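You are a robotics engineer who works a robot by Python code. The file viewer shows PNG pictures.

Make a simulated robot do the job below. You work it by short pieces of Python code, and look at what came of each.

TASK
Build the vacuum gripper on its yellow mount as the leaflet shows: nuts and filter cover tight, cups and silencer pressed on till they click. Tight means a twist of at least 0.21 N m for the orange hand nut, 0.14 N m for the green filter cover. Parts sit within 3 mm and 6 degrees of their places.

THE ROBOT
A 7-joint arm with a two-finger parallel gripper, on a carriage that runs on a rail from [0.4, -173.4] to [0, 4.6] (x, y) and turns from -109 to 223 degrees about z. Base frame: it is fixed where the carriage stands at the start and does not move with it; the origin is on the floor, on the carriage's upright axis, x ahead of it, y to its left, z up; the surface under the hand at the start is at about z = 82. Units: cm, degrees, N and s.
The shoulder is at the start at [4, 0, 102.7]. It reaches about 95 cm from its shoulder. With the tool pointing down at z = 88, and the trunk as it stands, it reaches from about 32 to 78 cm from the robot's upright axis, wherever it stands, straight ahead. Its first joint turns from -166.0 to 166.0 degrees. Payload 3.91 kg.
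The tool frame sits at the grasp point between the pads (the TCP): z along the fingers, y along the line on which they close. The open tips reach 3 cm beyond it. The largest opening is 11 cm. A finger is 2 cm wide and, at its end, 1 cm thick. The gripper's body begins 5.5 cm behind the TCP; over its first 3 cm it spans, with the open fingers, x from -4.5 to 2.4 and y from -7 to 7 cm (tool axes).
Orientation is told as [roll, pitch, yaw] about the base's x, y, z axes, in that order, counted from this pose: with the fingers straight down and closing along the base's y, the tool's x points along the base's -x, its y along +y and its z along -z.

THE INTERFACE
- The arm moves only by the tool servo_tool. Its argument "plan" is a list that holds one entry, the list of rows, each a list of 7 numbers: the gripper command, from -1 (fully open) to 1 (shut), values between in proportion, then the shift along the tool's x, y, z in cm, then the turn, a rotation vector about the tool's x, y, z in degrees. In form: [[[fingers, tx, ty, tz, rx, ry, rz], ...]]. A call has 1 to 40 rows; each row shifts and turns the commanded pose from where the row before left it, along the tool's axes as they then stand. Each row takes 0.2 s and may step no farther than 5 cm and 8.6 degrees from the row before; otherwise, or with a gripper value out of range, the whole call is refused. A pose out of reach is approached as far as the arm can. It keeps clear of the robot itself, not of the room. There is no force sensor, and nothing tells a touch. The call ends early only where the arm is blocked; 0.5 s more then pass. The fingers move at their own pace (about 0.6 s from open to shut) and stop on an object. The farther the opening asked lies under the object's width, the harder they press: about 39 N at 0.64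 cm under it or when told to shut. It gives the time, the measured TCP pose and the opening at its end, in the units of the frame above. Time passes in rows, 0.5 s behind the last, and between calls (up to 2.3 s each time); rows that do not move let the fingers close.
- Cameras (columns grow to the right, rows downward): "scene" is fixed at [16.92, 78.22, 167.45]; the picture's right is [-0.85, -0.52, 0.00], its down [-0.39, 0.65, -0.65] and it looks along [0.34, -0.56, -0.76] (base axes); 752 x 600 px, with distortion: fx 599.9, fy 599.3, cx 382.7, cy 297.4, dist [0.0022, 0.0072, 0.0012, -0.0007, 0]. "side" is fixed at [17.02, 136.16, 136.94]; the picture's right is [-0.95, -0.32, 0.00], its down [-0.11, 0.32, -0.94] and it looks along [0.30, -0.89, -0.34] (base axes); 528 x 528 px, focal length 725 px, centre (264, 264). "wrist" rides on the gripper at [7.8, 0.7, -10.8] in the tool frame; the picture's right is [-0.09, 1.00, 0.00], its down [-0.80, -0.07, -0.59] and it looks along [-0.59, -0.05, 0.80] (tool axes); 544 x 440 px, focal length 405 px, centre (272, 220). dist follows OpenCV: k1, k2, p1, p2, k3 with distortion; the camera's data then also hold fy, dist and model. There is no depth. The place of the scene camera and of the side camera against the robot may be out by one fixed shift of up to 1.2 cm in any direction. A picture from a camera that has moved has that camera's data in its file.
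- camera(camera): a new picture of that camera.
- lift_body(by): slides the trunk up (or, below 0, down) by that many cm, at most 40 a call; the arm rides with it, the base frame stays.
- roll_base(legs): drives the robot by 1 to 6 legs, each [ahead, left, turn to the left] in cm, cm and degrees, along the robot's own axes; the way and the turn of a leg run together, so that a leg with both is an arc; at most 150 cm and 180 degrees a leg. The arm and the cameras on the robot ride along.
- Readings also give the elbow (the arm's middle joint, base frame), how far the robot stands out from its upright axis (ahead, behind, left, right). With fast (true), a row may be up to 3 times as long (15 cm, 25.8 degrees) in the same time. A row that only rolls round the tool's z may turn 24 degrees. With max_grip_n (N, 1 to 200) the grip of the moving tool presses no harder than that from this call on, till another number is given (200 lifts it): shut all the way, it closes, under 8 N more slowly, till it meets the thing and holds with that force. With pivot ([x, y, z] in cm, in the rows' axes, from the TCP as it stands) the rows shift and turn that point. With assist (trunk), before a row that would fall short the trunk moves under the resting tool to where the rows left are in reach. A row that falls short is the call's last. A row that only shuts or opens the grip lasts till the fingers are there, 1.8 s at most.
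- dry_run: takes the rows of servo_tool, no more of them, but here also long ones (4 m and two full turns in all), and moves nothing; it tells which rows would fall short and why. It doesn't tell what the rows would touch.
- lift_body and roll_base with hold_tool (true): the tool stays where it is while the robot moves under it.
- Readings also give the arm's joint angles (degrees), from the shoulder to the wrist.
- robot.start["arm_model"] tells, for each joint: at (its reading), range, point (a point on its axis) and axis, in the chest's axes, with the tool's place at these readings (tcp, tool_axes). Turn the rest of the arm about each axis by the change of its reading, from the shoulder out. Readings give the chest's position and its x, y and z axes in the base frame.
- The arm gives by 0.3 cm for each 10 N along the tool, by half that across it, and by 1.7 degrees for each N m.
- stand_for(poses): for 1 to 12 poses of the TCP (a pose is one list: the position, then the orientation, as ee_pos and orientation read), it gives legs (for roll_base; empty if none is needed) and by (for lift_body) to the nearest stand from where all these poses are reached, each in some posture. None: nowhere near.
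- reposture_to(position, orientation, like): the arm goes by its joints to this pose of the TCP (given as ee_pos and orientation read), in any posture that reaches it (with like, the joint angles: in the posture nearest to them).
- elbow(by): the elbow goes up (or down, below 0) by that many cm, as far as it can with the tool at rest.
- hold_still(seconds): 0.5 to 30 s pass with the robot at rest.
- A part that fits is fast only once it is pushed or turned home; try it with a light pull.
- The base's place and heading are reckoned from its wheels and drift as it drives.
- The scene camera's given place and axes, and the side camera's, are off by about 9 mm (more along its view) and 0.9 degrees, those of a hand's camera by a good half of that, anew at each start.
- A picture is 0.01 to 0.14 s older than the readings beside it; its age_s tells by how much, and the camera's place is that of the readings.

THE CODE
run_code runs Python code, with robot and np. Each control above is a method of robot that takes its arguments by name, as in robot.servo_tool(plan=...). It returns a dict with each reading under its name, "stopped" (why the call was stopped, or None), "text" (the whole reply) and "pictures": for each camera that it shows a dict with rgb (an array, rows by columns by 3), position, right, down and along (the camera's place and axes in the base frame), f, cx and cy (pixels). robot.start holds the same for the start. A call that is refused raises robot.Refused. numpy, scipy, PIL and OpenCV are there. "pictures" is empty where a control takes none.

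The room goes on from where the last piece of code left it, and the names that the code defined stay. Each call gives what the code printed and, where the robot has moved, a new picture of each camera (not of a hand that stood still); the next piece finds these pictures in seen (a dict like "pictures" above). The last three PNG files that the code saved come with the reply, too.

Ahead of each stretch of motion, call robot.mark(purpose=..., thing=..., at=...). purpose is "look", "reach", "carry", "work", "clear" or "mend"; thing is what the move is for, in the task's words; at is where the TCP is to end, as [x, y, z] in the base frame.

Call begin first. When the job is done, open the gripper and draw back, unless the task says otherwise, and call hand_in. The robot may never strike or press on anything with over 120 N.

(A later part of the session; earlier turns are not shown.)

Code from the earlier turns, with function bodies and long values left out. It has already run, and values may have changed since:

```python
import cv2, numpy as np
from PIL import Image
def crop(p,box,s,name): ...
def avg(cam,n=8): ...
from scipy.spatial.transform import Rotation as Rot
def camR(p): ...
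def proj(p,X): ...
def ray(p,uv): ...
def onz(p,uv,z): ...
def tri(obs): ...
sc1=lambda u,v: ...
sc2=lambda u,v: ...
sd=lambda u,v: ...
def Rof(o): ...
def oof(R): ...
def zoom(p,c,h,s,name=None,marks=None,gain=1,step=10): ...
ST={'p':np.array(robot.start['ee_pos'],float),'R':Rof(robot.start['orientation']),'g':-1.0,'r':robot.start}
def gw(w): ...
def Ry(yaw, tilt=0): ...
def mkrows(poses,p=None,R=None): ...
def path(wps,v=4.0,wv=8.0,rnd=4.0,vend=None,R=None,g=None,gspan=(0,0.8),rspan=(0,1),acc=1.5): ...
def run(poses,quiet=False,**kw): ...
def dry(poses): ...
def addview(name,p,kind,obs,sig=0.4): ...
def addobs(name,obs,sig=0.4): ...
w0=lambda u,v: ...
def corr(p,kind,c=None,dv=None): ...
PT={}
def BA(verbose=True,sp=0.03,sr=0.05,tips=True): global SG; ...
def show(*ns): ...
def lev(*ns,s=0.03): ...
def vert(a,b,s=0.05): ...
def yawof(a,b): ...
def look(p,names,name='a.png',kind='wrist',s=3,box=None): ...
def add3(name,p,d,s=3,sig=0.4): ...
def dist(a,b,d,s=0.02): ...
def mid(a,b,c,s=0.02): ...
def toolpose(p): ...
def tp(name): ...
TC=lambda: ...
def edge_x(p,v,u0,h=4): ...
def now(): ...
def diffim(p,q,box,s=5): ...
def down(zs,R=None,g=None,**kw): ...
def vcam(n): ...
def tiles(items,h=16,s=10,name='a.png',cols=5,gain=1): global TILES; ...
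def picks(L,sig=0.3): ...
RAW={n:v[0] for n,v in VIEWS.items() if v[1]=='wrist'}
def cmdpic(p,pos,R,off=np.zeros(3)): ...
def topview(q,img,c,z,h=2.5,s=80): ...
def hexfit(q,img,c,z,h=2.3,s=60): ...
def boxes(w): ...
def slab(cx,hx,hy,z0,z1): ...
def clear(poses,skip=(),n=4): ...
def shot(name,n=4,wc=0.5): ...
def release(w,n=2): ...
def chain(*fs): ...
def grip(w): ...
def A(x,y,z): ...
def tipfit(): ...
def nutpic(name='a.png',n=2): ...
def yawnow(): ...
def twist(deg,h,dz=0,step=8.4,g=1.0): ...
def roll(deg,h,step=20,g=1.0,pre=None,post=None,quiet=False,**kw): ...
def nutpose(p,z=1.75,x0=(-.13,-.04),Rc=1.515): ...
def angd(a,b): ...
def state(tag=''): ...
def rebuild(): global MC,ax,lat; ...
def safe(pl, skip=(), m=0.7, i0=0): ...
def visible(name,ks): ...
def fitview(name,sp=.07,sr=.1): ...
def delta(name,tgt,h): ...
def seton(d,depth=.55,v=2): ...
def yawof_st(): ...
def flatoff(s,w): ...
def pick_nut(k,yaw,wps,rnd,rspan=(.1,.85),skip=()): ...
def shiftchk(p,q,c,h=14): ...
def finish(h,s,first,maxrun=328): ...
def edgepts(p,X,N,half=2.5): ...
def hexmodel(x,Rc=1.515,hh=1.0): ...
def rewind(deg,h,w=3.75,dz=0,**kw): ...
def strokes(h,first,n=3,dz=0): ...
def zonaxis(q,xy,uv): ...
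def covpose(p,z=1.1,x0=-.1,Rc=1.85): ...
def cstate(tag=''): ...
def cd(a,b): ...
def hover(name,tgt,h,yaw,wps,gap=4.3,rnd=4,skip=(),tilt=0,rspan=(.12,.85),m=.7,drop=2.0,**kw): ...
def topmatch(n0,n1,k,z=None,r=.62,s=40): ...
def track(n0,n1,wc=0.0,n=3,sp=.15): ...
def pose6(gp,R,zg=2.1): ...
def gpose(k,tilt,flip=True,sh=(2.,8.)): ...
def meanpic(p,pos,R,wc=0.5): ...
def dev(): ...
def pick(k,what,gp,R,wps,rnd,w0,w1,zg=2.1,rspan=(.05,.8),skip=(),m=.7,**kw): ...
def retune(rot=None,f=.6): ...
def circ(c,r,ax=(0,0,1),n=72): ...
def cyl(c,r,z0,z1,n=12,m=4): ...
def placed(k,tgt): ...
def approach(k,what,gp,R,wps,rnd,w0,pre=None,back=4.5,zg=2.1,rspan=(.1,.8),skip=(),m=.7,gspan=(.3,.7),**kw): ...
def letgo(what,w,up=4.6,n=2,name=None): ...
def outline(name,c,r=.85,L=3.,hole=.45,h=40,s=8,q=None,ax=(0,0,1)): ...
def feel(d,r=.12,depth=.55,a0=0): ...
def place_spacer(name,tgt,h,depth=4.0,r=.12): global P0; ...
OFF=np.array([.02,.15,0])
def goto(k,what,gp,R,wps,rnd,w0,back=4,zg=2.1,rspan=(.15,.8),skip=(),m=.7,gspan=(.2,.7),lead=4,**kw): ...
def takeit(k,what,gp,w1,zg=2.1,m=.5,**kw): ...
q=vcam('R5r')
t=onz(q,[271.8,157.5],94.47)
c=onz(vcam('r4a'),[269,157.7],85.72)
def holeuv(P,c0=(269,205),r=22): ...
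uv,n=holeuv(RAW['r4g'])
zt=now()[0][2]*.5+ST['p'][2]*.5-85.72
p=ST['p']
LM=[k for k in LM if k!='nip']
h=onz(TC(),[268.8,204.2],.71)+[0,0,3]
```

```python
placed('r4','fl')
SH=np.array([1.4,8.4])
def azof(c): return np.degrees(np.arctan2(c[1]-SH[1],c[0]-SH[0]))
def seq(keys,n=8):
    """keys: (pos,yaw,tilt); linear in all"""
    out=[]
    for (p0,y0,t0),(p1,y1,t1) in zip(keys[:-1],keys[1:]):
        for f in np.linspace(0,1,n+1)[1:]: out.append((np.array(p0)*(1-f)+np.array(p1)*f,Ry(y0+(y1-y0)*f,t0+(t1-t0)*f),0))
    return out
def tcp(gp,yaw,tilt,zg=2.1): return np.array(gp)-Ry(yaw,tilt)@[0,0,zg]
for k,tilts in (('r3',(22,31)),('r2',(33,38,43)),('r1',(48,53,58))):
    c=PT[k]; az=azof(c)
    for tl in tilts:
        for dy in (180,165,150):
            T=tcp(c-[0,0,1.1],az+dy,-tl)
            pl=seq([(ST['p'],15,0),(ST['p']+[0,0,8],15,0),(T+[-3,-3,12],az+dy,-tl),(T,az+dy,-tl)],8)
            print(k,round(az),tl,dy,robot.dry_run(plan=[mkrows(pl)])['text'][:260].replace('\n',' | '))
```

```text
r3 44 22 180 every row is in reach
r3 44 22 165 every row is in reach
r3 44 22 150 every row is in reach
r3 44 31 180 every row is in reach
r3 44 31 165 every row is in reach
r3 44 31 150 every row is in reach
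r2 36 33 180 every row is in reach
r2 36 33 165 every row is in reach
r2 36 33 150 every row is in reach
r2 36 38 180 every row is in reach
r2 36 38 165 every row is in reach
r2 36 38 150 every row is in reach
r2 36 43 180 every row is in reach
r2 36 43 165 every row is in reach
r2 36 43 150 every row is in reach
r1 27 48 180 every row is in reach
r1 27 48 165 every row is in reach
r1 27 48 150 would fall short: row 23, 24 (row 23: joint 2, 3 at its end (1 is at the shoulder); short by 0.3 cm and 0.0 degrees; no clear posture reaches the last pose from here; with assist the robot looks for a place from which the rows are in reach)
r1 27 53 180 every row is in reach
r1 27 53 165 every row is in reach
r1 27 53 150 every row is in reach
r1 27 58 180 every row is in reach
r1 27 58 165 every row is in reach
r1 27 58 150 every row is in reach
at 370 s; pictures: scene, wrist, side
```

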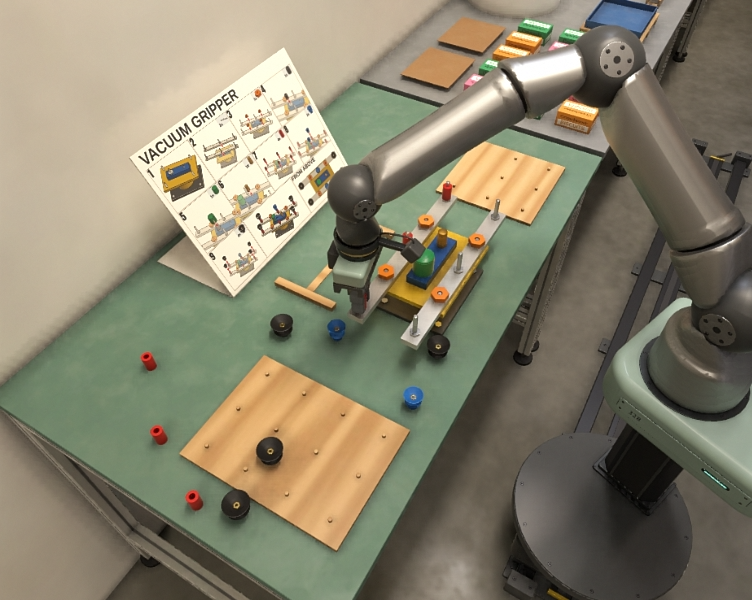

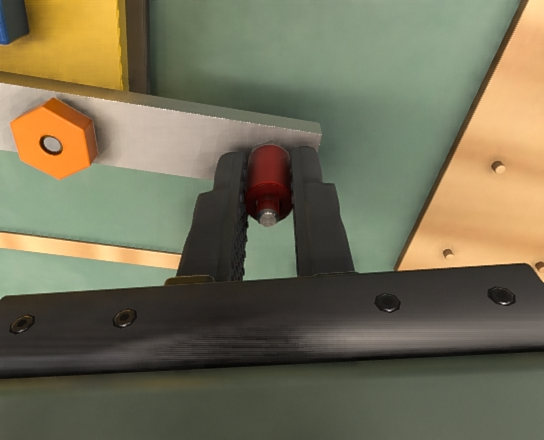

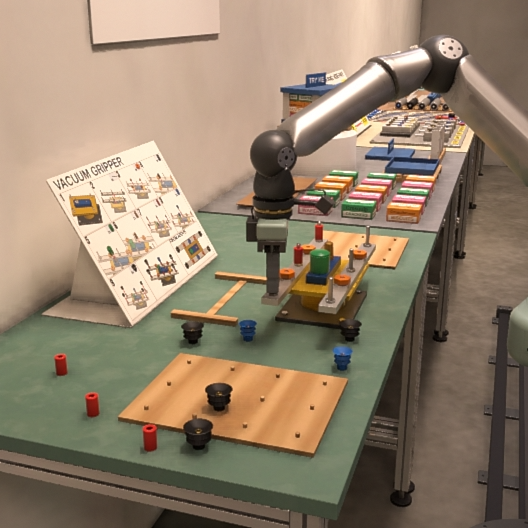

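```python
for k,tl,tg in (('r3',31,('nr','nm','nl')),('r2',34,('nr','nm','nl')),('r1',50,('nr','nm','nl'))):
    c=PT[k]; az=azof(c); y0=az+170
    T=tcp(c-[0,0,1.1],y0,-tl)
    for s in tg:
        res=[]
        for fd in (-75,-50,-25,0,25,50,75):
            y1=180+fd; S=tcp(np.r_[PT[s][:2],92.4],y1,-tl)
            pl=seq([(ST['p'],15,0),(T+[-3,-3,12],y0,-tl)],12)+seq([(T+[-3,-3,12],y0,-tl),(T,y0,-tl),(T+[0,0,8],y0,-tl)],2)+seq([(T+[0,0,8],y0,-tl),(S+[0,0,10],y1,-tl)],14)+seq([(S+[0,0,10],y1,-tl),(S,y1,-tl)],4)
            t=robot.dry_run(plan=[mkrows(pl)])['text']; res.append((fd,'ok' if t.startswith('every') else t[18:90]))
        print(k,s,res)
print(robot.start['arm_model'])
```

```text
r3 nr [(-75, 'ok'), (-50, 'ok'), (-25, 'ok'), (0, "row 26, 30, 31, 32, 33 (row 26: the arm would meet the robot's body; sho"), (25, 'row 26, 27, 28, 29, 30, 31, 32, 33, 34 (row 26: the arm would meet the r'), (50, 'row 26, 27, 28, 29, 30, 31, 32, 33, 34 (row 26: the arm would meet the r'), (75, 'row 25, 26, 27, 28, 29, 30, 31, 32, 33, 34 (row 25: joint 2, 7 at its en')]
r3 nm [(-75, 'ok'), (-50, 'ok'), (-25, 'ok'), (0, "row 29 (row 29: the arm would meet the robot's body; short by 4.1 cm and"), (25, "row 28, 29, 30, 31, 32, 33, 34 (row 28: the arm would meet the robot's b"), (50, "row 28, 29, 30, 31, 32, 33, 34 (row 28: the arm would meet the robot's b"), (75, 'row 27, 28, 29, 30, 31, 32, 33, 34 (row 27: joint 2, 7 at its end (1 is ')]
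r3 nl [(-75, 'ok'), (-50, 'ok'), (-25, 'ok'), (0, 'ok'), (25, 'ok'), (50, 'ok'), (75, 'row 30, 31, 32, 33, 34 (row 30: joint 2, 7 at its end (1 is at the shoul')]
r2 nr [(-75, 'ok'), (-50, 'ok'), (-25, 'ok'), (0, "row 27, 30, 31, 32, 33 (row 27: the arm would meet the robot's body; sho"), (25, 'row 26, 27, 28, 29, 30, 31, 32, 33, 34 (row 26: the arm would meet the r'), (50, 'row 26, 27, 28, 29, 30, 31, 32, 33, 34 (row 26: the arm would meet the r'), (75, 'row 25, 26, 27, 28, 29, 30, 31, 32, 33, 34 (row 25: joint 2, 7 at its en')]
r2 nm [(-75, 'ok'), (-50, 'ok'), (-25, 'ok'), (0, "row 29 (row 29: the arm would meet the robot's body; short by 0.9 cm and"), (25, "row 28, 29, 30, 31, 32, 33, 34 (row 28: the arm would meet the robot's b"), (50, "row 28, 29, 30, 31, 32, 33, 34 (row 28: the arm would meet the robot's b"), (75, 'row 27, 28, 29, 30, 31, 32, 33, 34 (row 27: joint 2, 7 at its end (1 is ')]
r2 nl [(-75, 'ok'), (-50, 'ok'), (-25, 'ok'), (0, 'ok'), (25, 'ok'), (50, 'ok'), (75, 'row 30, 31, 32, 33, 34 (row 30: joint 2, 7 at its end (1 is at the shoul')]
r1 nr [(-75, 'ok'), (-50, 'ok'), (-25, 'row 32, 33, 34 (row 32: joint 4 at its end (1 is at the shoulder); short'), (0, "row 29, 30, 31, 32, 33, 34 (row 29: the arm would meet the robot's body;"), (25, 'row 26, 27, 28, 29, 30, 31, 32, 33, 34 (row 26: the arm would meet the r'), (50, "row 33, 34 (row 33: the arm would meet the robot's body; short by 2.4 cm"), (75, 'row 24, 25, 26, 27, 28, 29, 30, 31, 32, 33, 34 (row 24: joint 2, 7 at it')]
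r1 nm [(-75, 'ok'), (-50, 'ok'), (-25, 'row 33, 34 (row 33: joint 4 at its end (1 is at the shoulder); short by '), (0, 'row 30, 31, 32, 33, 34 (row 30: joint 4 at its end (1 is at the shoulder'), (25, "row 28, 29, 30, 31, 32, 33, 34 (row 28: the arm would meet the robot's b"), (50, "row 34 (row 34: the arm would meet the robot's body; short by 1.7 cm and"), (75, 'row 26, 27, 28, 29, 30, 31, 32, 33, 34 (row 26: joint 2, 7 at its end (1')]
r1 nl [(-75, 'ok'), (-50, 'ok'), (-25, 'ok'), (0, 'ok'), (25, 'row 33, 34 (row 33: joint 4 at its end (1 is at the shoulder); short by '), (50, "row 31 (row 31: the arm would meet the robot's body; short by 1.3 cm and"), (75, 'row 29, 30, 31, 32, 33, 34 (row 29: joint 2, 7 at its end (1 is at the s')]
{'at': [-66.57, -28.19, -85.17, 96.07, -28.12, 86.9, -16.32], 'range': [[-164.0, 164.0], [-84.0, 118.0], [-147.0, 147.0], [2.0, 147.0], [-164.0, 164.0], [-115.0, 115.0], [-172.0, 172.0]], 'point': [[4.0, 0.0, -16.0], [4.0, 0.0, 0.0], [1.86, -4.94, 10.05], [0.43, -17.71, 33.64], [11.14, -22.7, 36.35], [34.6, -29.57, 35.04], [34.61, -29.57, 28.04]], 'axis': [[0.0, 0.0, -1.0], [-0.9176, 0.3976, 0.0], [-0.1878, -0.4335, 0.8814], [0.2719, 0.8393, 0.4708], [0.9584, -0.2804, -0.0536], [0.2808, 0.9598, 0.0001], [0.0005, 0.0, -1.0]], 'slides': [False, False, False, False, False, False, False], 'tcp': [34.61, -29.57, 14.54], 'tool_axes': [[-1.0, -0.0002, -0.0005], [-0.0002, 1.0, 0.0], [0.0005, 0.0, -1.0]]}
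at 370 s; pictures: scene, wrist, side
```

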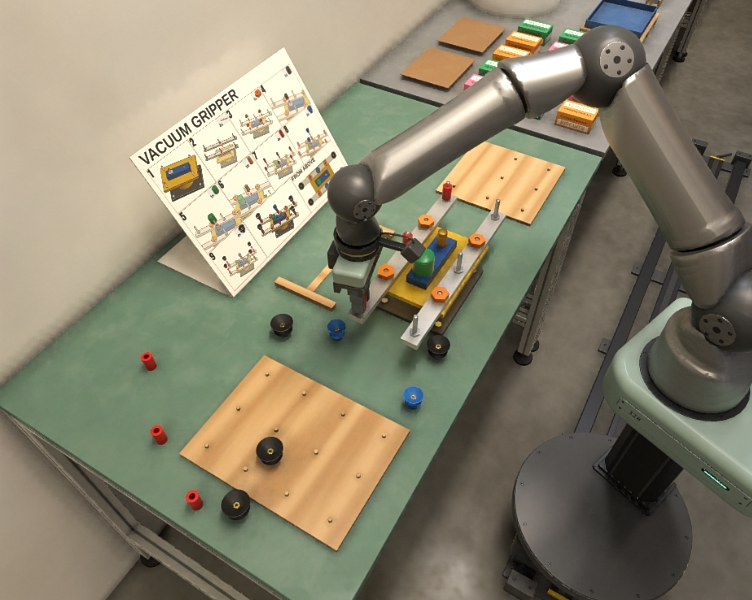

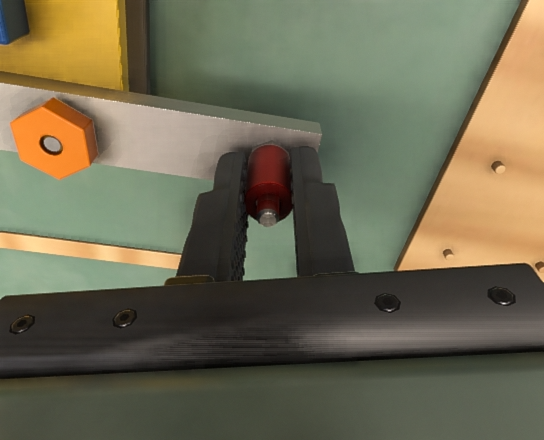

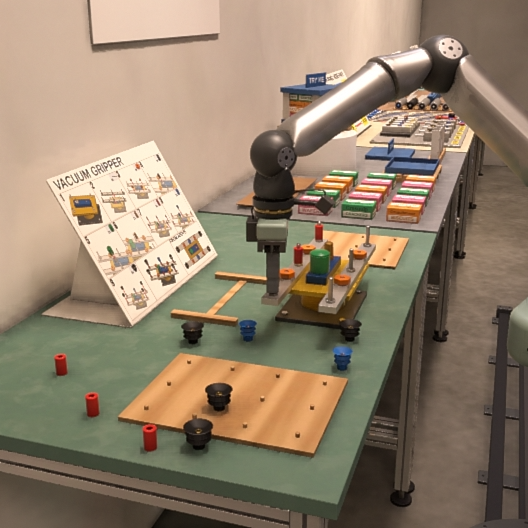

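```python
AM=robot.start['arm_model']; JR=np.array(AM['range'])
def fk(J,r=None):
    r=r or ST['r']; C=np.array(r['chest axes']).T; c=np.array(r['chest position'])
    R=np.eye(3); t=np.zeros(3); pts=[]; axs=[]
    for j in range(7):
        p=R@np.array(AM['point'][j])+t; a=R@np.array(AM['axis'][j]); a/=np.linalg.norm(a); pts.append(C@p+c); axs.append(C@a)
        Q=Rot.from_rotvec(a*np.radians(J[j]-AM['at'][j])).as_matrix(); R=Q@R; t=Q@(t-p)+p
    return C@(R@np.array(AM['tcp'])+t)+c, C@R@np.array(AM['tool_axes']).T, np.array(pts), np.array(axs)
def simik(pl,J=None):
    J=np.array(ST['r']['joint angles'] if J is None else J,float); out=[]
    for p,R,g in pl:
        for it in range(30):
            a,b,P,Ax=fk(J); e=np.r_[p-a,20*Rot.from_matrix(R@b.T).as_rotvec()]
            if np.linalg.norm(e)<.02: break
            M=np.vstack([np.cross(Ax,a-P).T,20*Ax.T]); dq=M.T@np.linalg.solve(M@M.T+.5*np.eye(6),e); dq*=min(1,.1/np.abs(dq).max()); J=J+np.degrees(dq)
        out.append((J.copy(),P[3].copy(),np.linalg.norm(e)))
    return out
print(fk(ST['r']['joint angles'])[0],ST['r']['ee_pos'],ST['r']['elbow'],fk(ST['r']['joint angles'])[2][3])
for k,tl,s,dy,fds in (('r3',31,'nr',155,(-45,-60)),('r2',34,'nm',155,(-25,-45)),('r1',50,'nl',160,(-15,-35,-55))):
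    c=PT[k]; az=azof(c); y0=az+dy; T=tcp(c-[0,0,1.1],y0,-tl)
    a=simik(seq([(ST['p'],15,0),(T+[-3,-3,12],y0,-tl),(T,y0,-tl)],12)); print(k,np.round(a[-1][0]),np.round(a[-1][1]),a[-1][2].round(2))
    for fd in fds:
        y1=180+fd; S=tcp(np.r_[PT[s][:2],92.4],y1,-tl)
        b=simik(seq([(T,y0,-tl),(T+[0,0,8],y0,-tl),(S+[0,0,10],y1,-tl),(S,y1,-tl)],10),a[-1][0]); print('   ',s,fd,np.round(b[-1][0]),np.round(b[-1][1]),'J7min',min(x[0][6] for x in b).round(),'J4max',max(x[0][3] for x in b).round(),'J6',min(x[0][5] for x in b).round(), clear([(S,Ry(y1,-tl),gw(3.4))],[s.upper()],3))
```

```text
[52.57 25.84 94.26] [52.57, 25.61, 94.21] [29.36, 0.86, 127.59] [ 29.47   0.99 127.54]
r3 [-132.  -76. -116.   60.  -94.   61. -112.] [ 35.  26. 110.] 0.02
    nr -45 [-29. -41. -95. 136. -92.  58. -72.] [  9. -16. 131.] J7min -117.0 J4max 136.0 J6 58.0 [('barN', (1.12, 0)), ('n4', (3.89, 3)), ('plate', (4.77, 1))]
    nr -60 [ -37.  -37. -102.  133.  -85.   62.  -60.] [ 12. -13. 133.] J7min -117.0 J4max 133.0 J6 62.0 [('barN', (1.13, 1)), ('n4', (4.45, 3)), ('plate', (5.22, 1))]
r2 [-135.  -82. -119.   36.  -89.   59. -125.] [ 34.  28. 107.] 0.0
    nm -25 [ -51.  -27. -100.  142.  -92.   47.  -63.] [ 14.  -5. 136.] J7min -130.0 J4max 142.0 J6 46.0 [('barN', (1.1, 0)), ('cover', (1.34, 1)), ('block', (1.65, 1))]
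    nm -45 [ -65.  -27. -109.  136.  -81.   57.  -51.] [ 17.  -2. 136.] J7min -130.0 J4max 136.0 J6 56.0 [('barN', (1.09, 1)), ('cover', (1.13, 3)), ('block', (1.26, 1))]
r1 [-128.  -83. -129.   35.  -98.   42. -116.] [ 36.  23. 105.] 0.0
    nl -15 [ -98.  -29. -120.  139. -104.   64.  -38.] [ 22.   8. 135.] J7min -122.0 J4max 139.0 J6 43.0 [('barN', (1.1, 0)), ('n3', (4.36, 0)), ('plate', (4.65, 0))]
    nl -35 [-108.  -34. -125.  130.  -88.   76.  -33.] [ 24.  11. 133.] J7min -122.0 J4max 130.0 J6 43.0 [('barN', (1.06, 0)), ('n3', (4.35, 0)), ('plate', (5.0, 0))]
    nl -55 [-113.  -39. -128.  118.  -75.   87.  -27.] [ 27.  13. 131.] J7min -122.0 J4max 118.0 J6 43.0 [('barN', (1.09, 0)), ('n3', (4.85, 0)), ('k2', (5.45, 0))]
at 370 s; pictures: none, as the robot has not moved
```

```python
YT=[15.,0.]
def path2(wps,yaw,tilt,v=4.0,wv=8.1,rnd=4.0,vend=None,g=None,gspan=(0,.8),rspan=(0,1),tspan=None,acc=1.5,start=None):
    y0,t0=start or YT; tspan=tspan or rspan
    base=path(wps,v=.05,rnd=rnd,vend=.05); pts=np.array([ST['p']]+[b[0] for b in base]); s=np.r_[0,np.cumsum(np.linalg.norm(np.diff(pts,axis=0),axis=1))]; L=s[-1]
    Rc=ST['R']@Ry(y0,t0).T   # what is left of earlier trims fades out
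    rv=Rot.from_matrix(Rc).as_rotvec(); assert np.linalg.norm(rv)<.05,rv
    fr=lambda u,sp:np.clip((u-sp[0])/(sp[1]-sp[0]),0,1)
    u=np.linspace(0,1,801); dy=np.diff(fr(u,rspan))*abs(yaw-y0); dtl=np.diff(fr(u,tspan))*abs(tilt-t0)
    sp=np.minimum(v,np.minimum(np.sqrt(.25+2*acc*u*L),np.sqrt((vend or .5)**2+2*acc*.6*(1-u)*L)))
    dt=np.maximum(L/800/sp[1:],np.hypot(dy,dtl)/wv); T=np.r_[0,np.cumsum(dt)]; n=int(np.ceil(T[-1])); g0=ST['g']; g1=g0 if g is None else g; out=[]
    for k in range(1,n+1):
        uu=np.interp(T[-1]*k/n,T,u); q=np.array([np.interp(uu*L,s,pts[:,j]) for j in range(3)])
        out.append((q,Rot.from_rotvec(rv*(1-uu)).as_matrix()@Ry(y0+(yaw-y0)*fr(uu,rspan),t0+(tilt-t0)*fr(uu,tspan)),g0+(g1-g0)*fr(uu,gspan)))
    return out
Z=np.array([0,0,1.])
def goto2(k,what,gp,yaw,tilt,wps,rnd,w0,back=4,zg=2.1,rspan=(.05,.88),tspan=None,skip=(),m=.7,gspan=(.2,.7),lead=4,go=True,**kw):
    R=Ry(yaw,tilt); T=np.array(gp)-R@[0.02,-.03,zg]-OFF; B=T+Z*back
    pl=path2(list(wps)+[B+Z*lead,B],yaw,tilt,g=gw(w0),gspan=gspan,rspan=rspan,tspan=tspan,rnd=list(np.broadcast_to(rnd,len(wps)))+[5],vend=.6)
    safe(pl,list(skip),m)
    if not go: return pl
    robot.mark(purpose='reach',thing=what,at=[float(v) for v in T]); run(pl,**kw); YT[:]=[yaw,tilt]; print('  elbow',ST['r']['elbow']); dev(); addview(k+'a',shot(k+'a'),'wrist',{})
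letgo('red spacer',3.4,name='R4r')
c=PT['r3']; p=ST['p']
goto2('r3','red spacer',c-[0,0,1.15],199,-31,[p+[.5,5,2]],[3],3.4,tspan=(.3,.88))
Image.fromarray(np.hstack([outline('R4r',np.r_[PT['fl'][:2],93.55]),outline('r3a',c-[0,0,.05])])).save('a.png')
```

```text
t 372.2 pos [52.53, 25.51, 98.63] ori [0.0, -0.2, 14.9] w 3.4 err [-0.02 -0.04 -0.15] [ 0.05 -0.19 -0.1 ] J [-86.4, -43.6, -116.4, 93.3, -41.3, 69.5, 34.5] chest 102.78  
28 rows [('r3', (1.6, 1)), ('FL', (1.77, 1)), ('k4', (4.12, 1)), ('k3', (5.93, 0))] every row is in reach
t 378.3 pos [56.22, 62.66, 89.46] ori [0.0, 30.7, -160.9] w 3.4 err [-0.28  0.17 -0.18] [-0.1   0.28  0.1 ] J [-132.0, -73.3, -114.3, 58.7, -90.9, 63.8, -114.9] chest 102.78  
  elbow [34.08, 25.43, 112.0]
  at [56.52 62.71 89.68] dev [-0.    0.07  0.04] rot [-0.14  0.1   0.11]
at 378 s; pictures: scene, wrist, side, a.png
```

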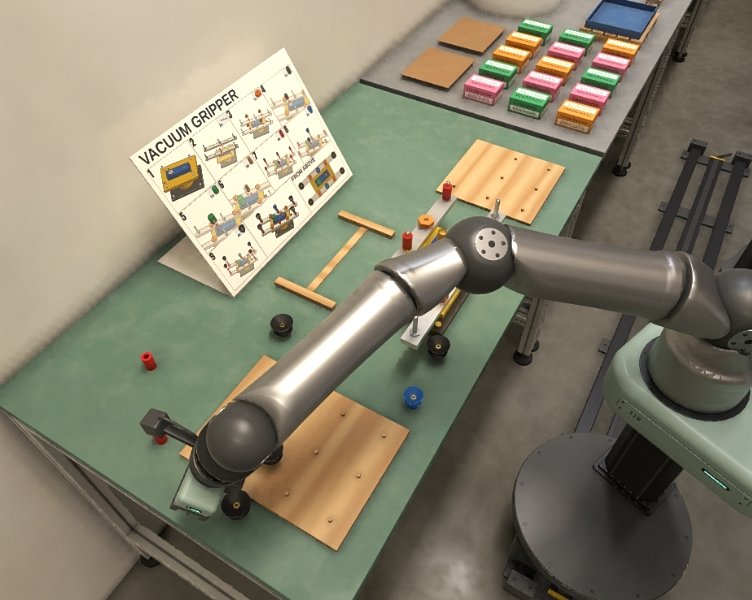

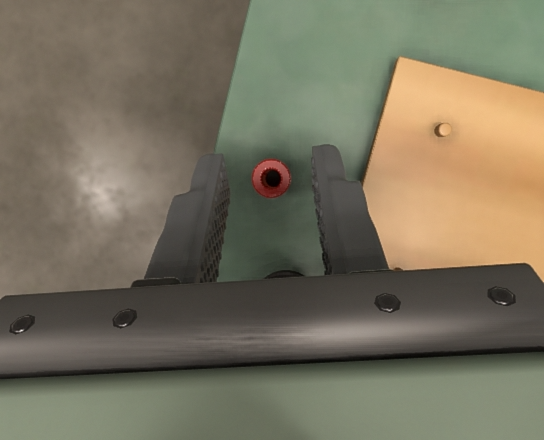

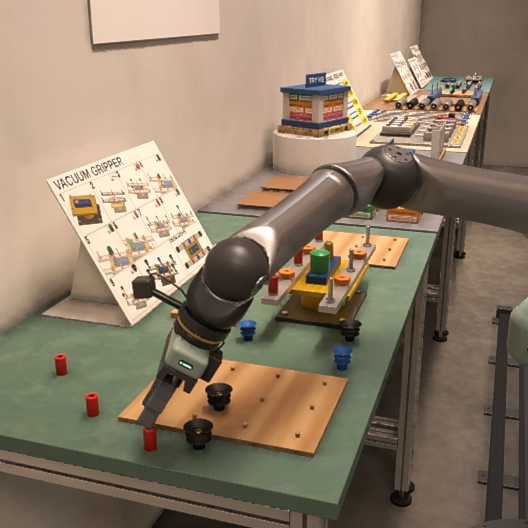

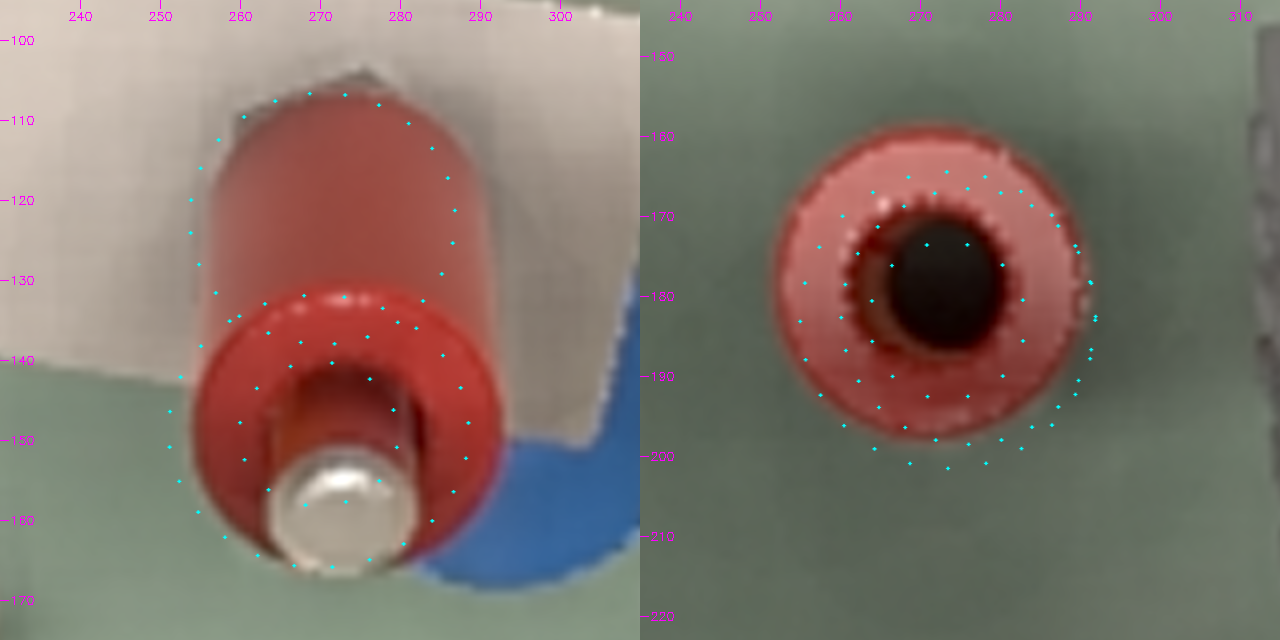

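```python
c=onz(vcam('r3a'),[271.3,178.2],84.95); print(c)
def take2(k,what,gp,w1,zg=2.1,m=.5,**kw):
    R=ST['R']; T=np.array(gp)-R@[0.02,-.03,zg]-OFF
    pl=chain(lambda:path([T+Z*1.5,T+Z*.4],v=2.5,vend=.7,rnd=1)+[(T,R,ST['g'])],lambda:grip(w1))
    safe(pl,[k],m); run(pl,**kw); print('  elbow',ST['r']['elbow']); dev(); addview(k+'g',shot(k+'g'),'wrist',{})
take2('r3','red spacer',c-[0,0,1.1],2.0)
Image.fromarray(outline('r3g',c,r=.88,h=50,s=9)).save('a.png')
```

```text
[57.75 63.18 84.95]
6 rows [('k4', (2.09, 3)), ('k3', (3.21, 4)), ('r2', (8.8, 0)), ('r1', (22.89, 0))] every row is in reach
t 380.5 pos [56.71, 62.85, 85.35] ori [-0.1, 31.2, -160.8] w 1.7 err [ 0.01  0.21 -0.29] [ 0.15 -0.16  0.25] J [-132.4, -76.2, -116.2, 58.8, -93.4, 60.8, -112.7] chest 102.78  
  elbow [34.41, 26.26, 109.89]
  at [56.83 62.78 85.44] dev [ 0.11 -0.01 -0.2 ] rot [ 0.1  -0.23  0.19]
at 381 s; pictures: scene, wrist, side, a.png
```

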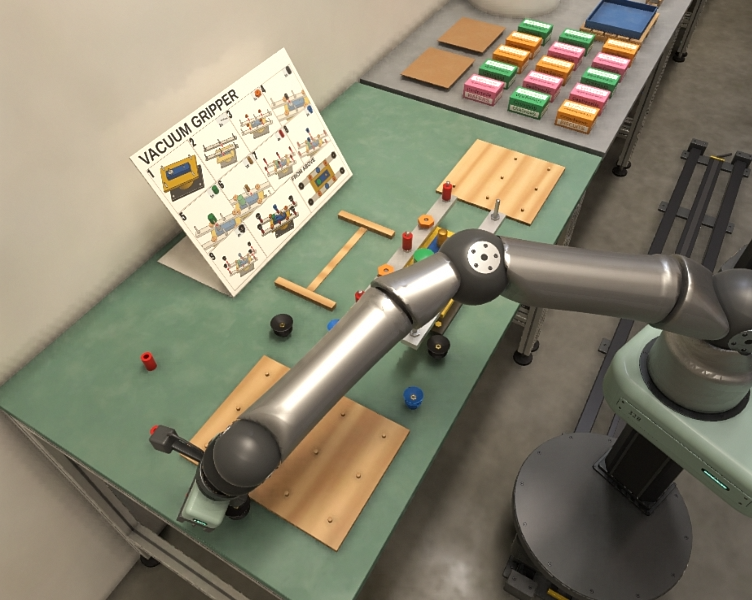

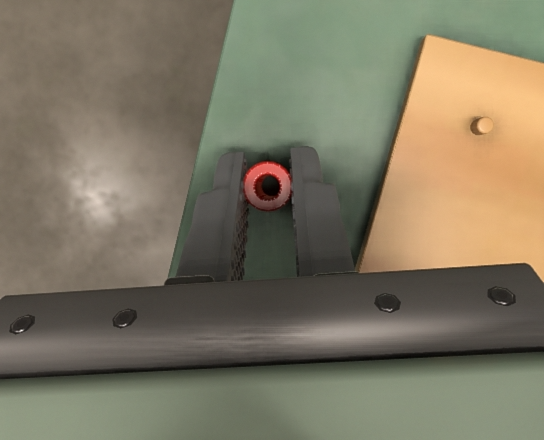

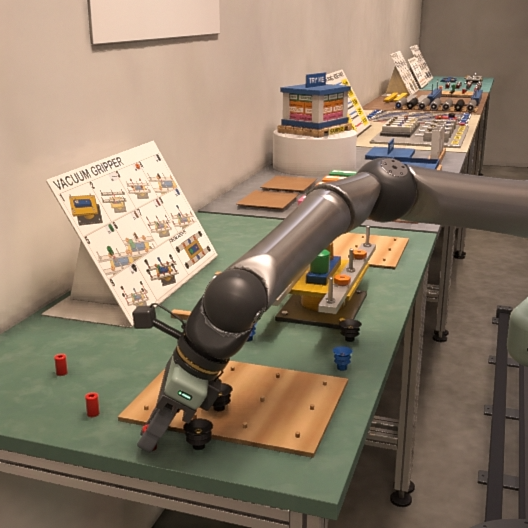

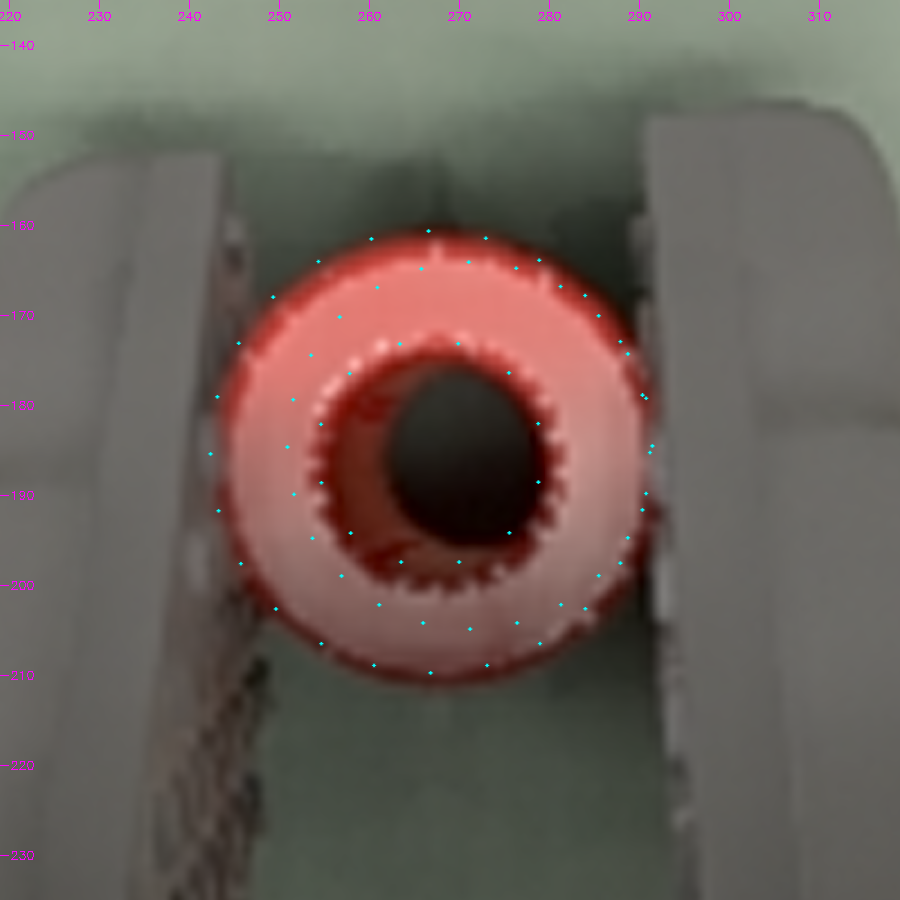

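```python
def inhand(uv,ztcp,ztop,L=3.0):
    R=ST['R']; up=R.T@Z; q=TC(); d=ray(q,uv); t=((ztop-ztcp)-q['position']@up)/(d@up); top=q['position']+d*t
    return top,top-L*up
top,h=inhand([267.7,186.1],85.43,84.95); print(top,h,proj(TC(),h))
def hover2(name,tgt,h,yaw,tilt,wps,gap=1.6,rnd=4,skip=(),rspan=(.12,.85),m=.7,drop=2.5,go=True,zt=None,**kw):
    R=Ry(yaw,tilt); T=PT[tgt]+[0,0,gap]-R@h-OFF; g=ST['g']
    pl=path2(list(wps)+[T+Z*drop,T+Z*.6],yaw,tilt,rnd=list(np.broadcast_to(rnd,len(wps)))+[2.5],rspan=rspan,vend=.45)+[(T+Z*z,R,g) for z in(.3,.1,0)]; safe(pl,skip,m)
    print('lowest point of the part on the way',np.round([(q+Q@h) for q,Q,_ in pl][2::3],0).tolist())
    if not go: return pl
    run(pl,**kw); YT[:]=[yaw,tilt]; print('  elbow',ST['r']['elbow']); dev(); Q=shot(name); addview(name,Q,'wrist',{}); return Q
p=ST['p']; robot.mark(purpose='carry',thing='red spacer',at=[41.6,-5.7,94.0])
hover2('R3h','nr',h,135,-31,[p+[-1,-2,13],[46,36,103],[42,8,103]],rnd=[7,10,8],skip=['r3'])
LM=['sA','sB','sC','sD','nr','nm','nl']
tiles(visible('R3h',LM),h=16,s=10,cols=4); Image.fromarray(zoom(RAW['R3h'],(270,186),(32,32),14,marks=np.vstack([proj(TC(),circ(h,.44,ST['R'].T@Z,16)),proj(vcam('R3h'),PT['nr'])]))).save('b.png')
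```

```text
[ 0.63 -0.01  0.94] [-0.92 -0.01  3.51] [[271.96 185.08]]
27 rows [('NR', (2.02, 1)), ('k4', (2.65, 3)), ('k3', (4.29, 4)), ('NM', (5.35, 0))] every row is in reach
lowest point of the part on the way [[57.0, 62.0, 90.0], [54.0, 54.0, 96.0], [50.0, 43.0, 98.0], [47.0, 31.0, 99.0], [45.0, 20.0, 100.0], [43.0, 8.0, 99.0], [42.0, -3.0, 99.0], [42.0, -6.0, 97.0], [42.0, -6.0, 96.0]]
t 386.5 pos [41.55, -5.76, 99.35] ori [0.2, 31.0, 135.4] w 1.58 err [-0.01  0.01 -0.2 ] [-0.12  0.12  0.3 ] J [-22.0, -19.9, -94.7, 133.2, -70.6, 41.0, -87.3] chest 102.73  
  elbow [5.74, -4.5, 137.97]
  at [41.63 -5.7  99.28] dev [ 0.05 -0.09 -0.26] rot [-0.23  0.02  0.26]
at 386 s; pictures: scene, wrist, side, a.png, b.png
```

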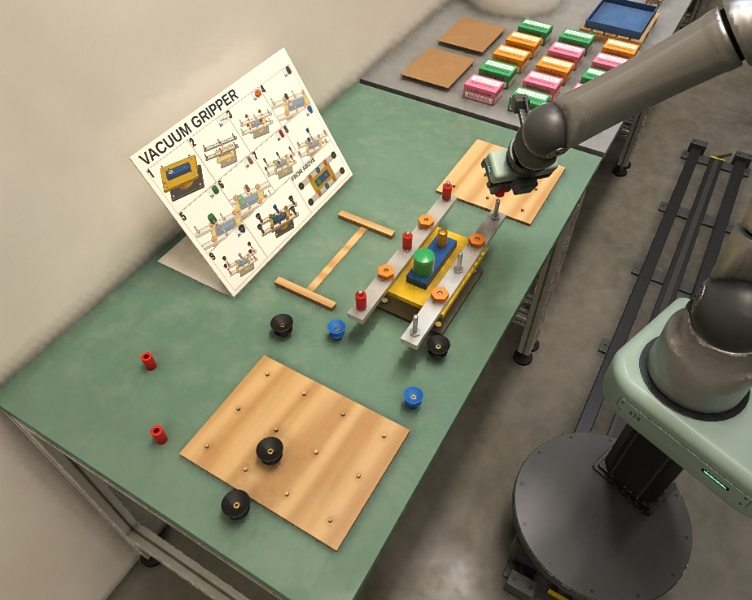

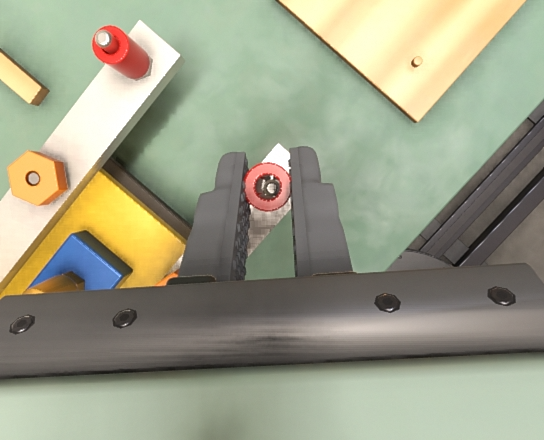

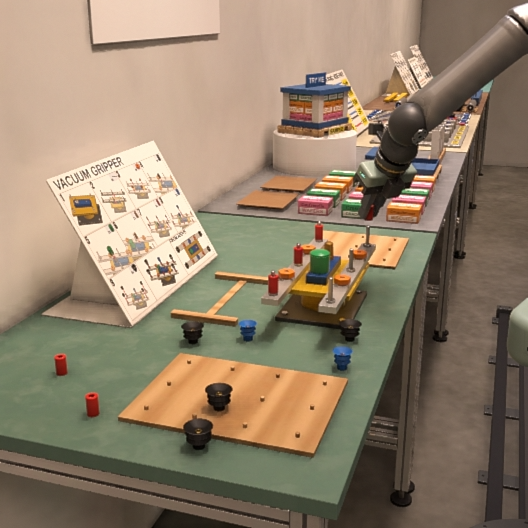

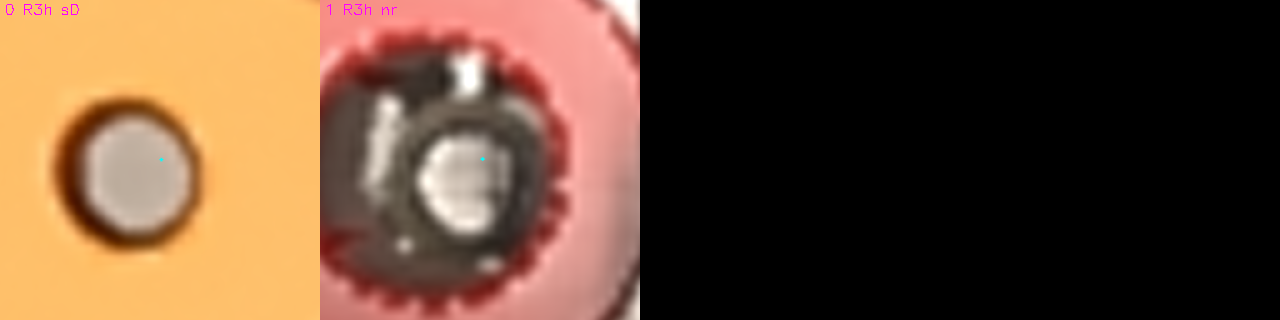

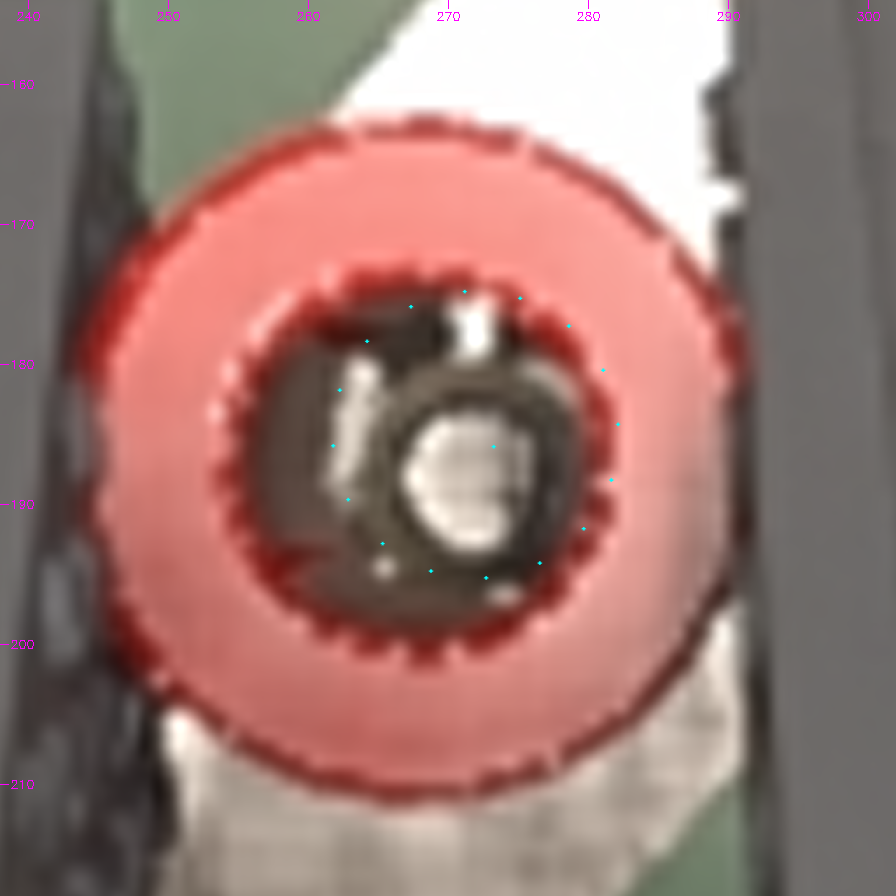

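```python
picks([(138,174),(467,183)])
top,h=inhand([267.7,186.6],85.43,84.95); print(h)
print(place_spacer('R3h','nr',h,r=.08))
```

```text
[-0.93 -0.01  3.5 ]
dv [ 0.02 -0.11 -0.09 -0.04  0.02  0.07] res {'sD': [0.1, 0.1], 'nr': [-0.0, -0.2]}
delta [-0.04  0.16 -1.38]
true-cmd [ 0.06 -0.01 -0.22]
t 388.9 pos [41.67, -5.47, 97.48] ori [0.3, 31.1, 135.2] w 1.58 err [ 0.14  0.14 -0.14] [-0.25  0.11  0.05] J [-27.4, -21.1, -100.1, 134.5, -75.4, 40.4, -82.2] chest 102.73  
  at [41.64 -5.57 97.46] dev [ 0.09 -0.11 -0.15] rot [-0.32  0.06  0.2 ]
  at [41.7  -5.59 94.13] dev [ 0.15 -0.14 -0.04] rot [-0.36 -0.    0.15]
True
at 390 s; pictures: scene, wrist, side, b.png
```

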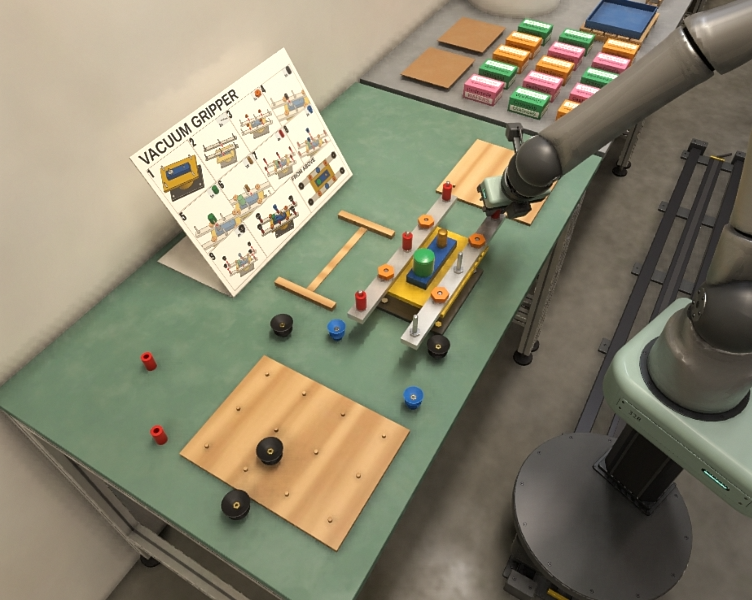

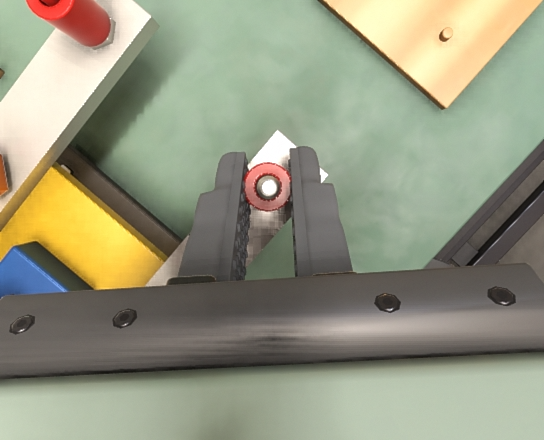

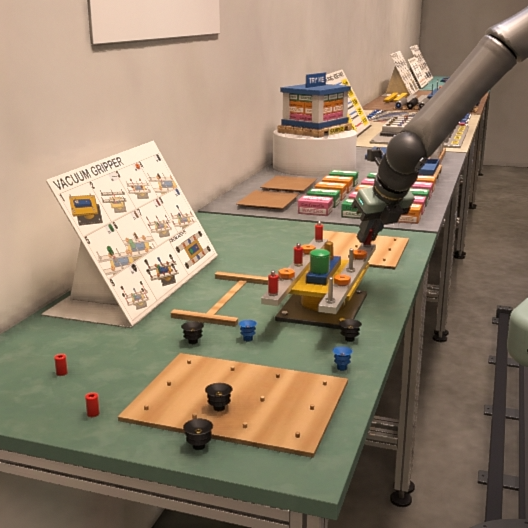

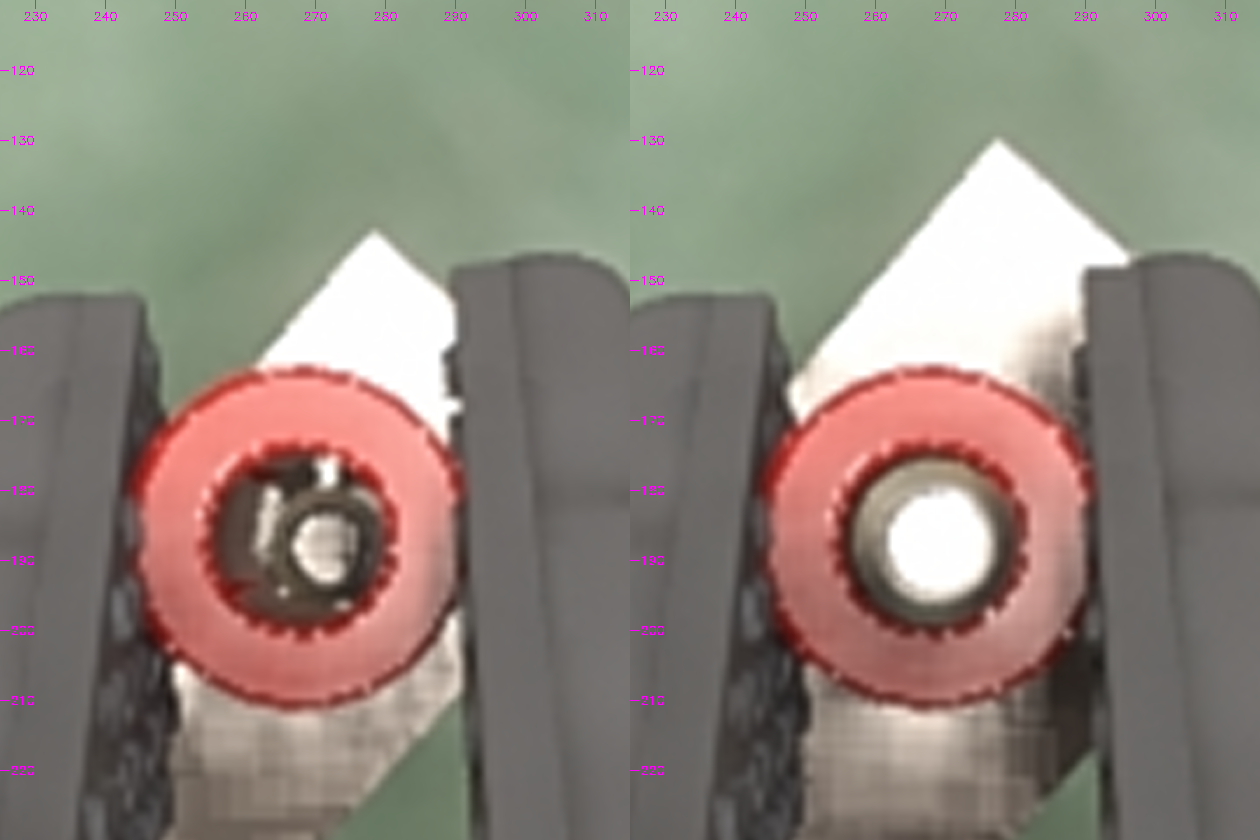

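```python
placed('r3','nr'); OFF=np.array([.05,.08,-.12])
letgo('red spacer',3.4,up=5,name='R3r')
c=PT['r2']+[.15,.12,-.05]; p=ST['p']
goto2('r2','red spacer',c-[0,0,1.1],191,-36,[p+[1,5,2.5],[52,32,101.5]],[3,10],3.4,rspan=(.1,.8))
Image.fromarray(np.hstack([outline('R3r',np.r_[PT['nr'][:2],93.55]),outline('r2a',c,r=.88)])).save('a.png')
```

```text
t 391.9 pos [41.7, -5.36, 99.03] ori [0.3, 31.2, 135.2] w 3.39 err [ 0.17  0.25 -0.14] [-0.32  0.04  0.05] J [-24.3, -17.5, -97.8, 133.6, -69.5, 38.5, -87.2] chest 102.73  
22 rows [('r2', (1.73, 1)), ('NR', (2.32, 0)), ('FL', (3.71, 0)), ('cover', (4.16, 0))] every row is in reach
t 396.8 pos [67.94, 58.04, 89.59] ori [-0.1, 36.1, -169.0] w 3.39 err [-0.13  0.22 -0.06] [ 0.1  -0.08  0.06] J [-134.5, -77.6, -120.3, 37.8, -88.0, 59.3, -123.6] chest 102.78  
  elbow [34.15, 26.85, 109.05]
  at [67.89 57.96 89.67] dev [-0.23  0.06  0.14] rot [-0.02 -0.19  0.05]
at 397 s; pictures: scene, wrist, side, a.png
```

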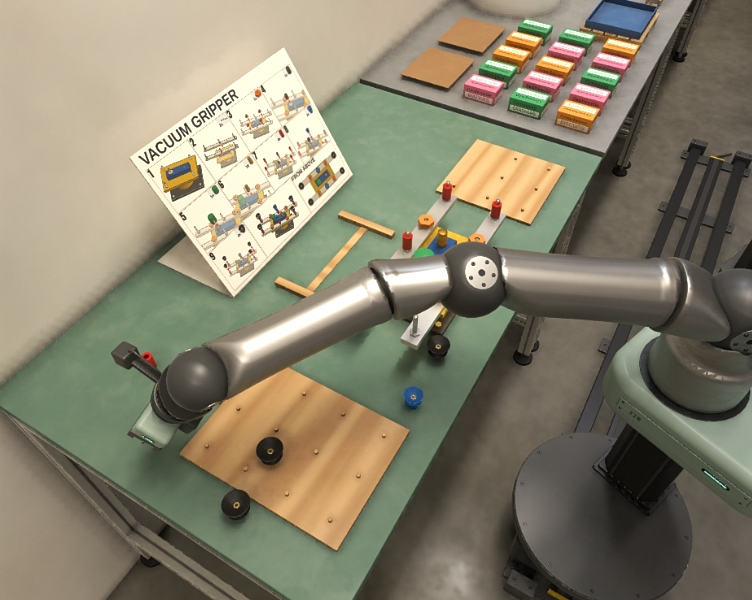

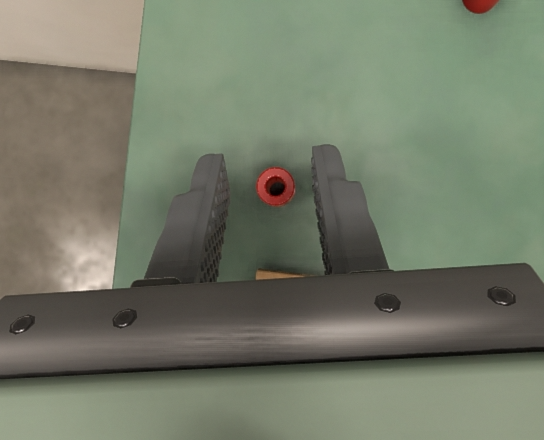

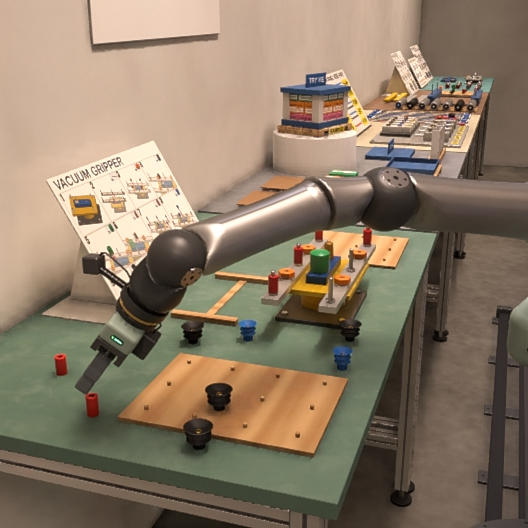

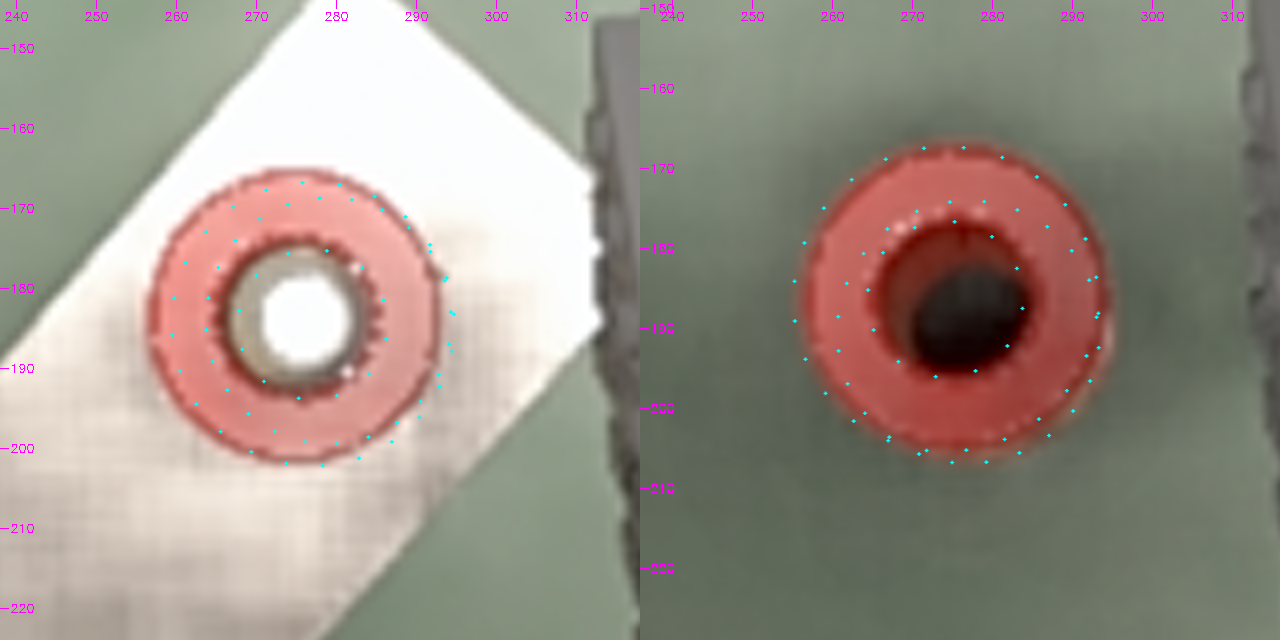

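```python
c=onz(vcam('r2a'),[275.6,186],84.95); print(c)
take2('r2','red spacer',c-[0,0,1.1],2.0)
Image.fromarray(outline('r2g',c,r=.88,h=45,s=10)).save('a.png')
```

```text
[69.37 58.11 84.95]
6 rows [('k3', (7.15, 5)), ('k4', (7.72, 5)), ('r1', (10.54, 0)), ('k1', (17.03, 4))] every row is in reach
t 398.9 pos [67.84, 58.07, 85.52] ori [0.1, 35.9, -168.8] w 1.64 err [-0.26  0.31 -0.14] [-0.1   0.08  0.14] J [-134.4, -80.4, -121.6, 38.5, -89.7, 56.6, -121.2] chest 102.78  
  elbow [34.26, 27.17, 107.11]
  at [67.93 57.91 85.61] dev [-0.22  0.08  0.07] rot [-0.04 -0.13 -0.02]
at 399 s; pictures: scene, wrist, side, a.png
```

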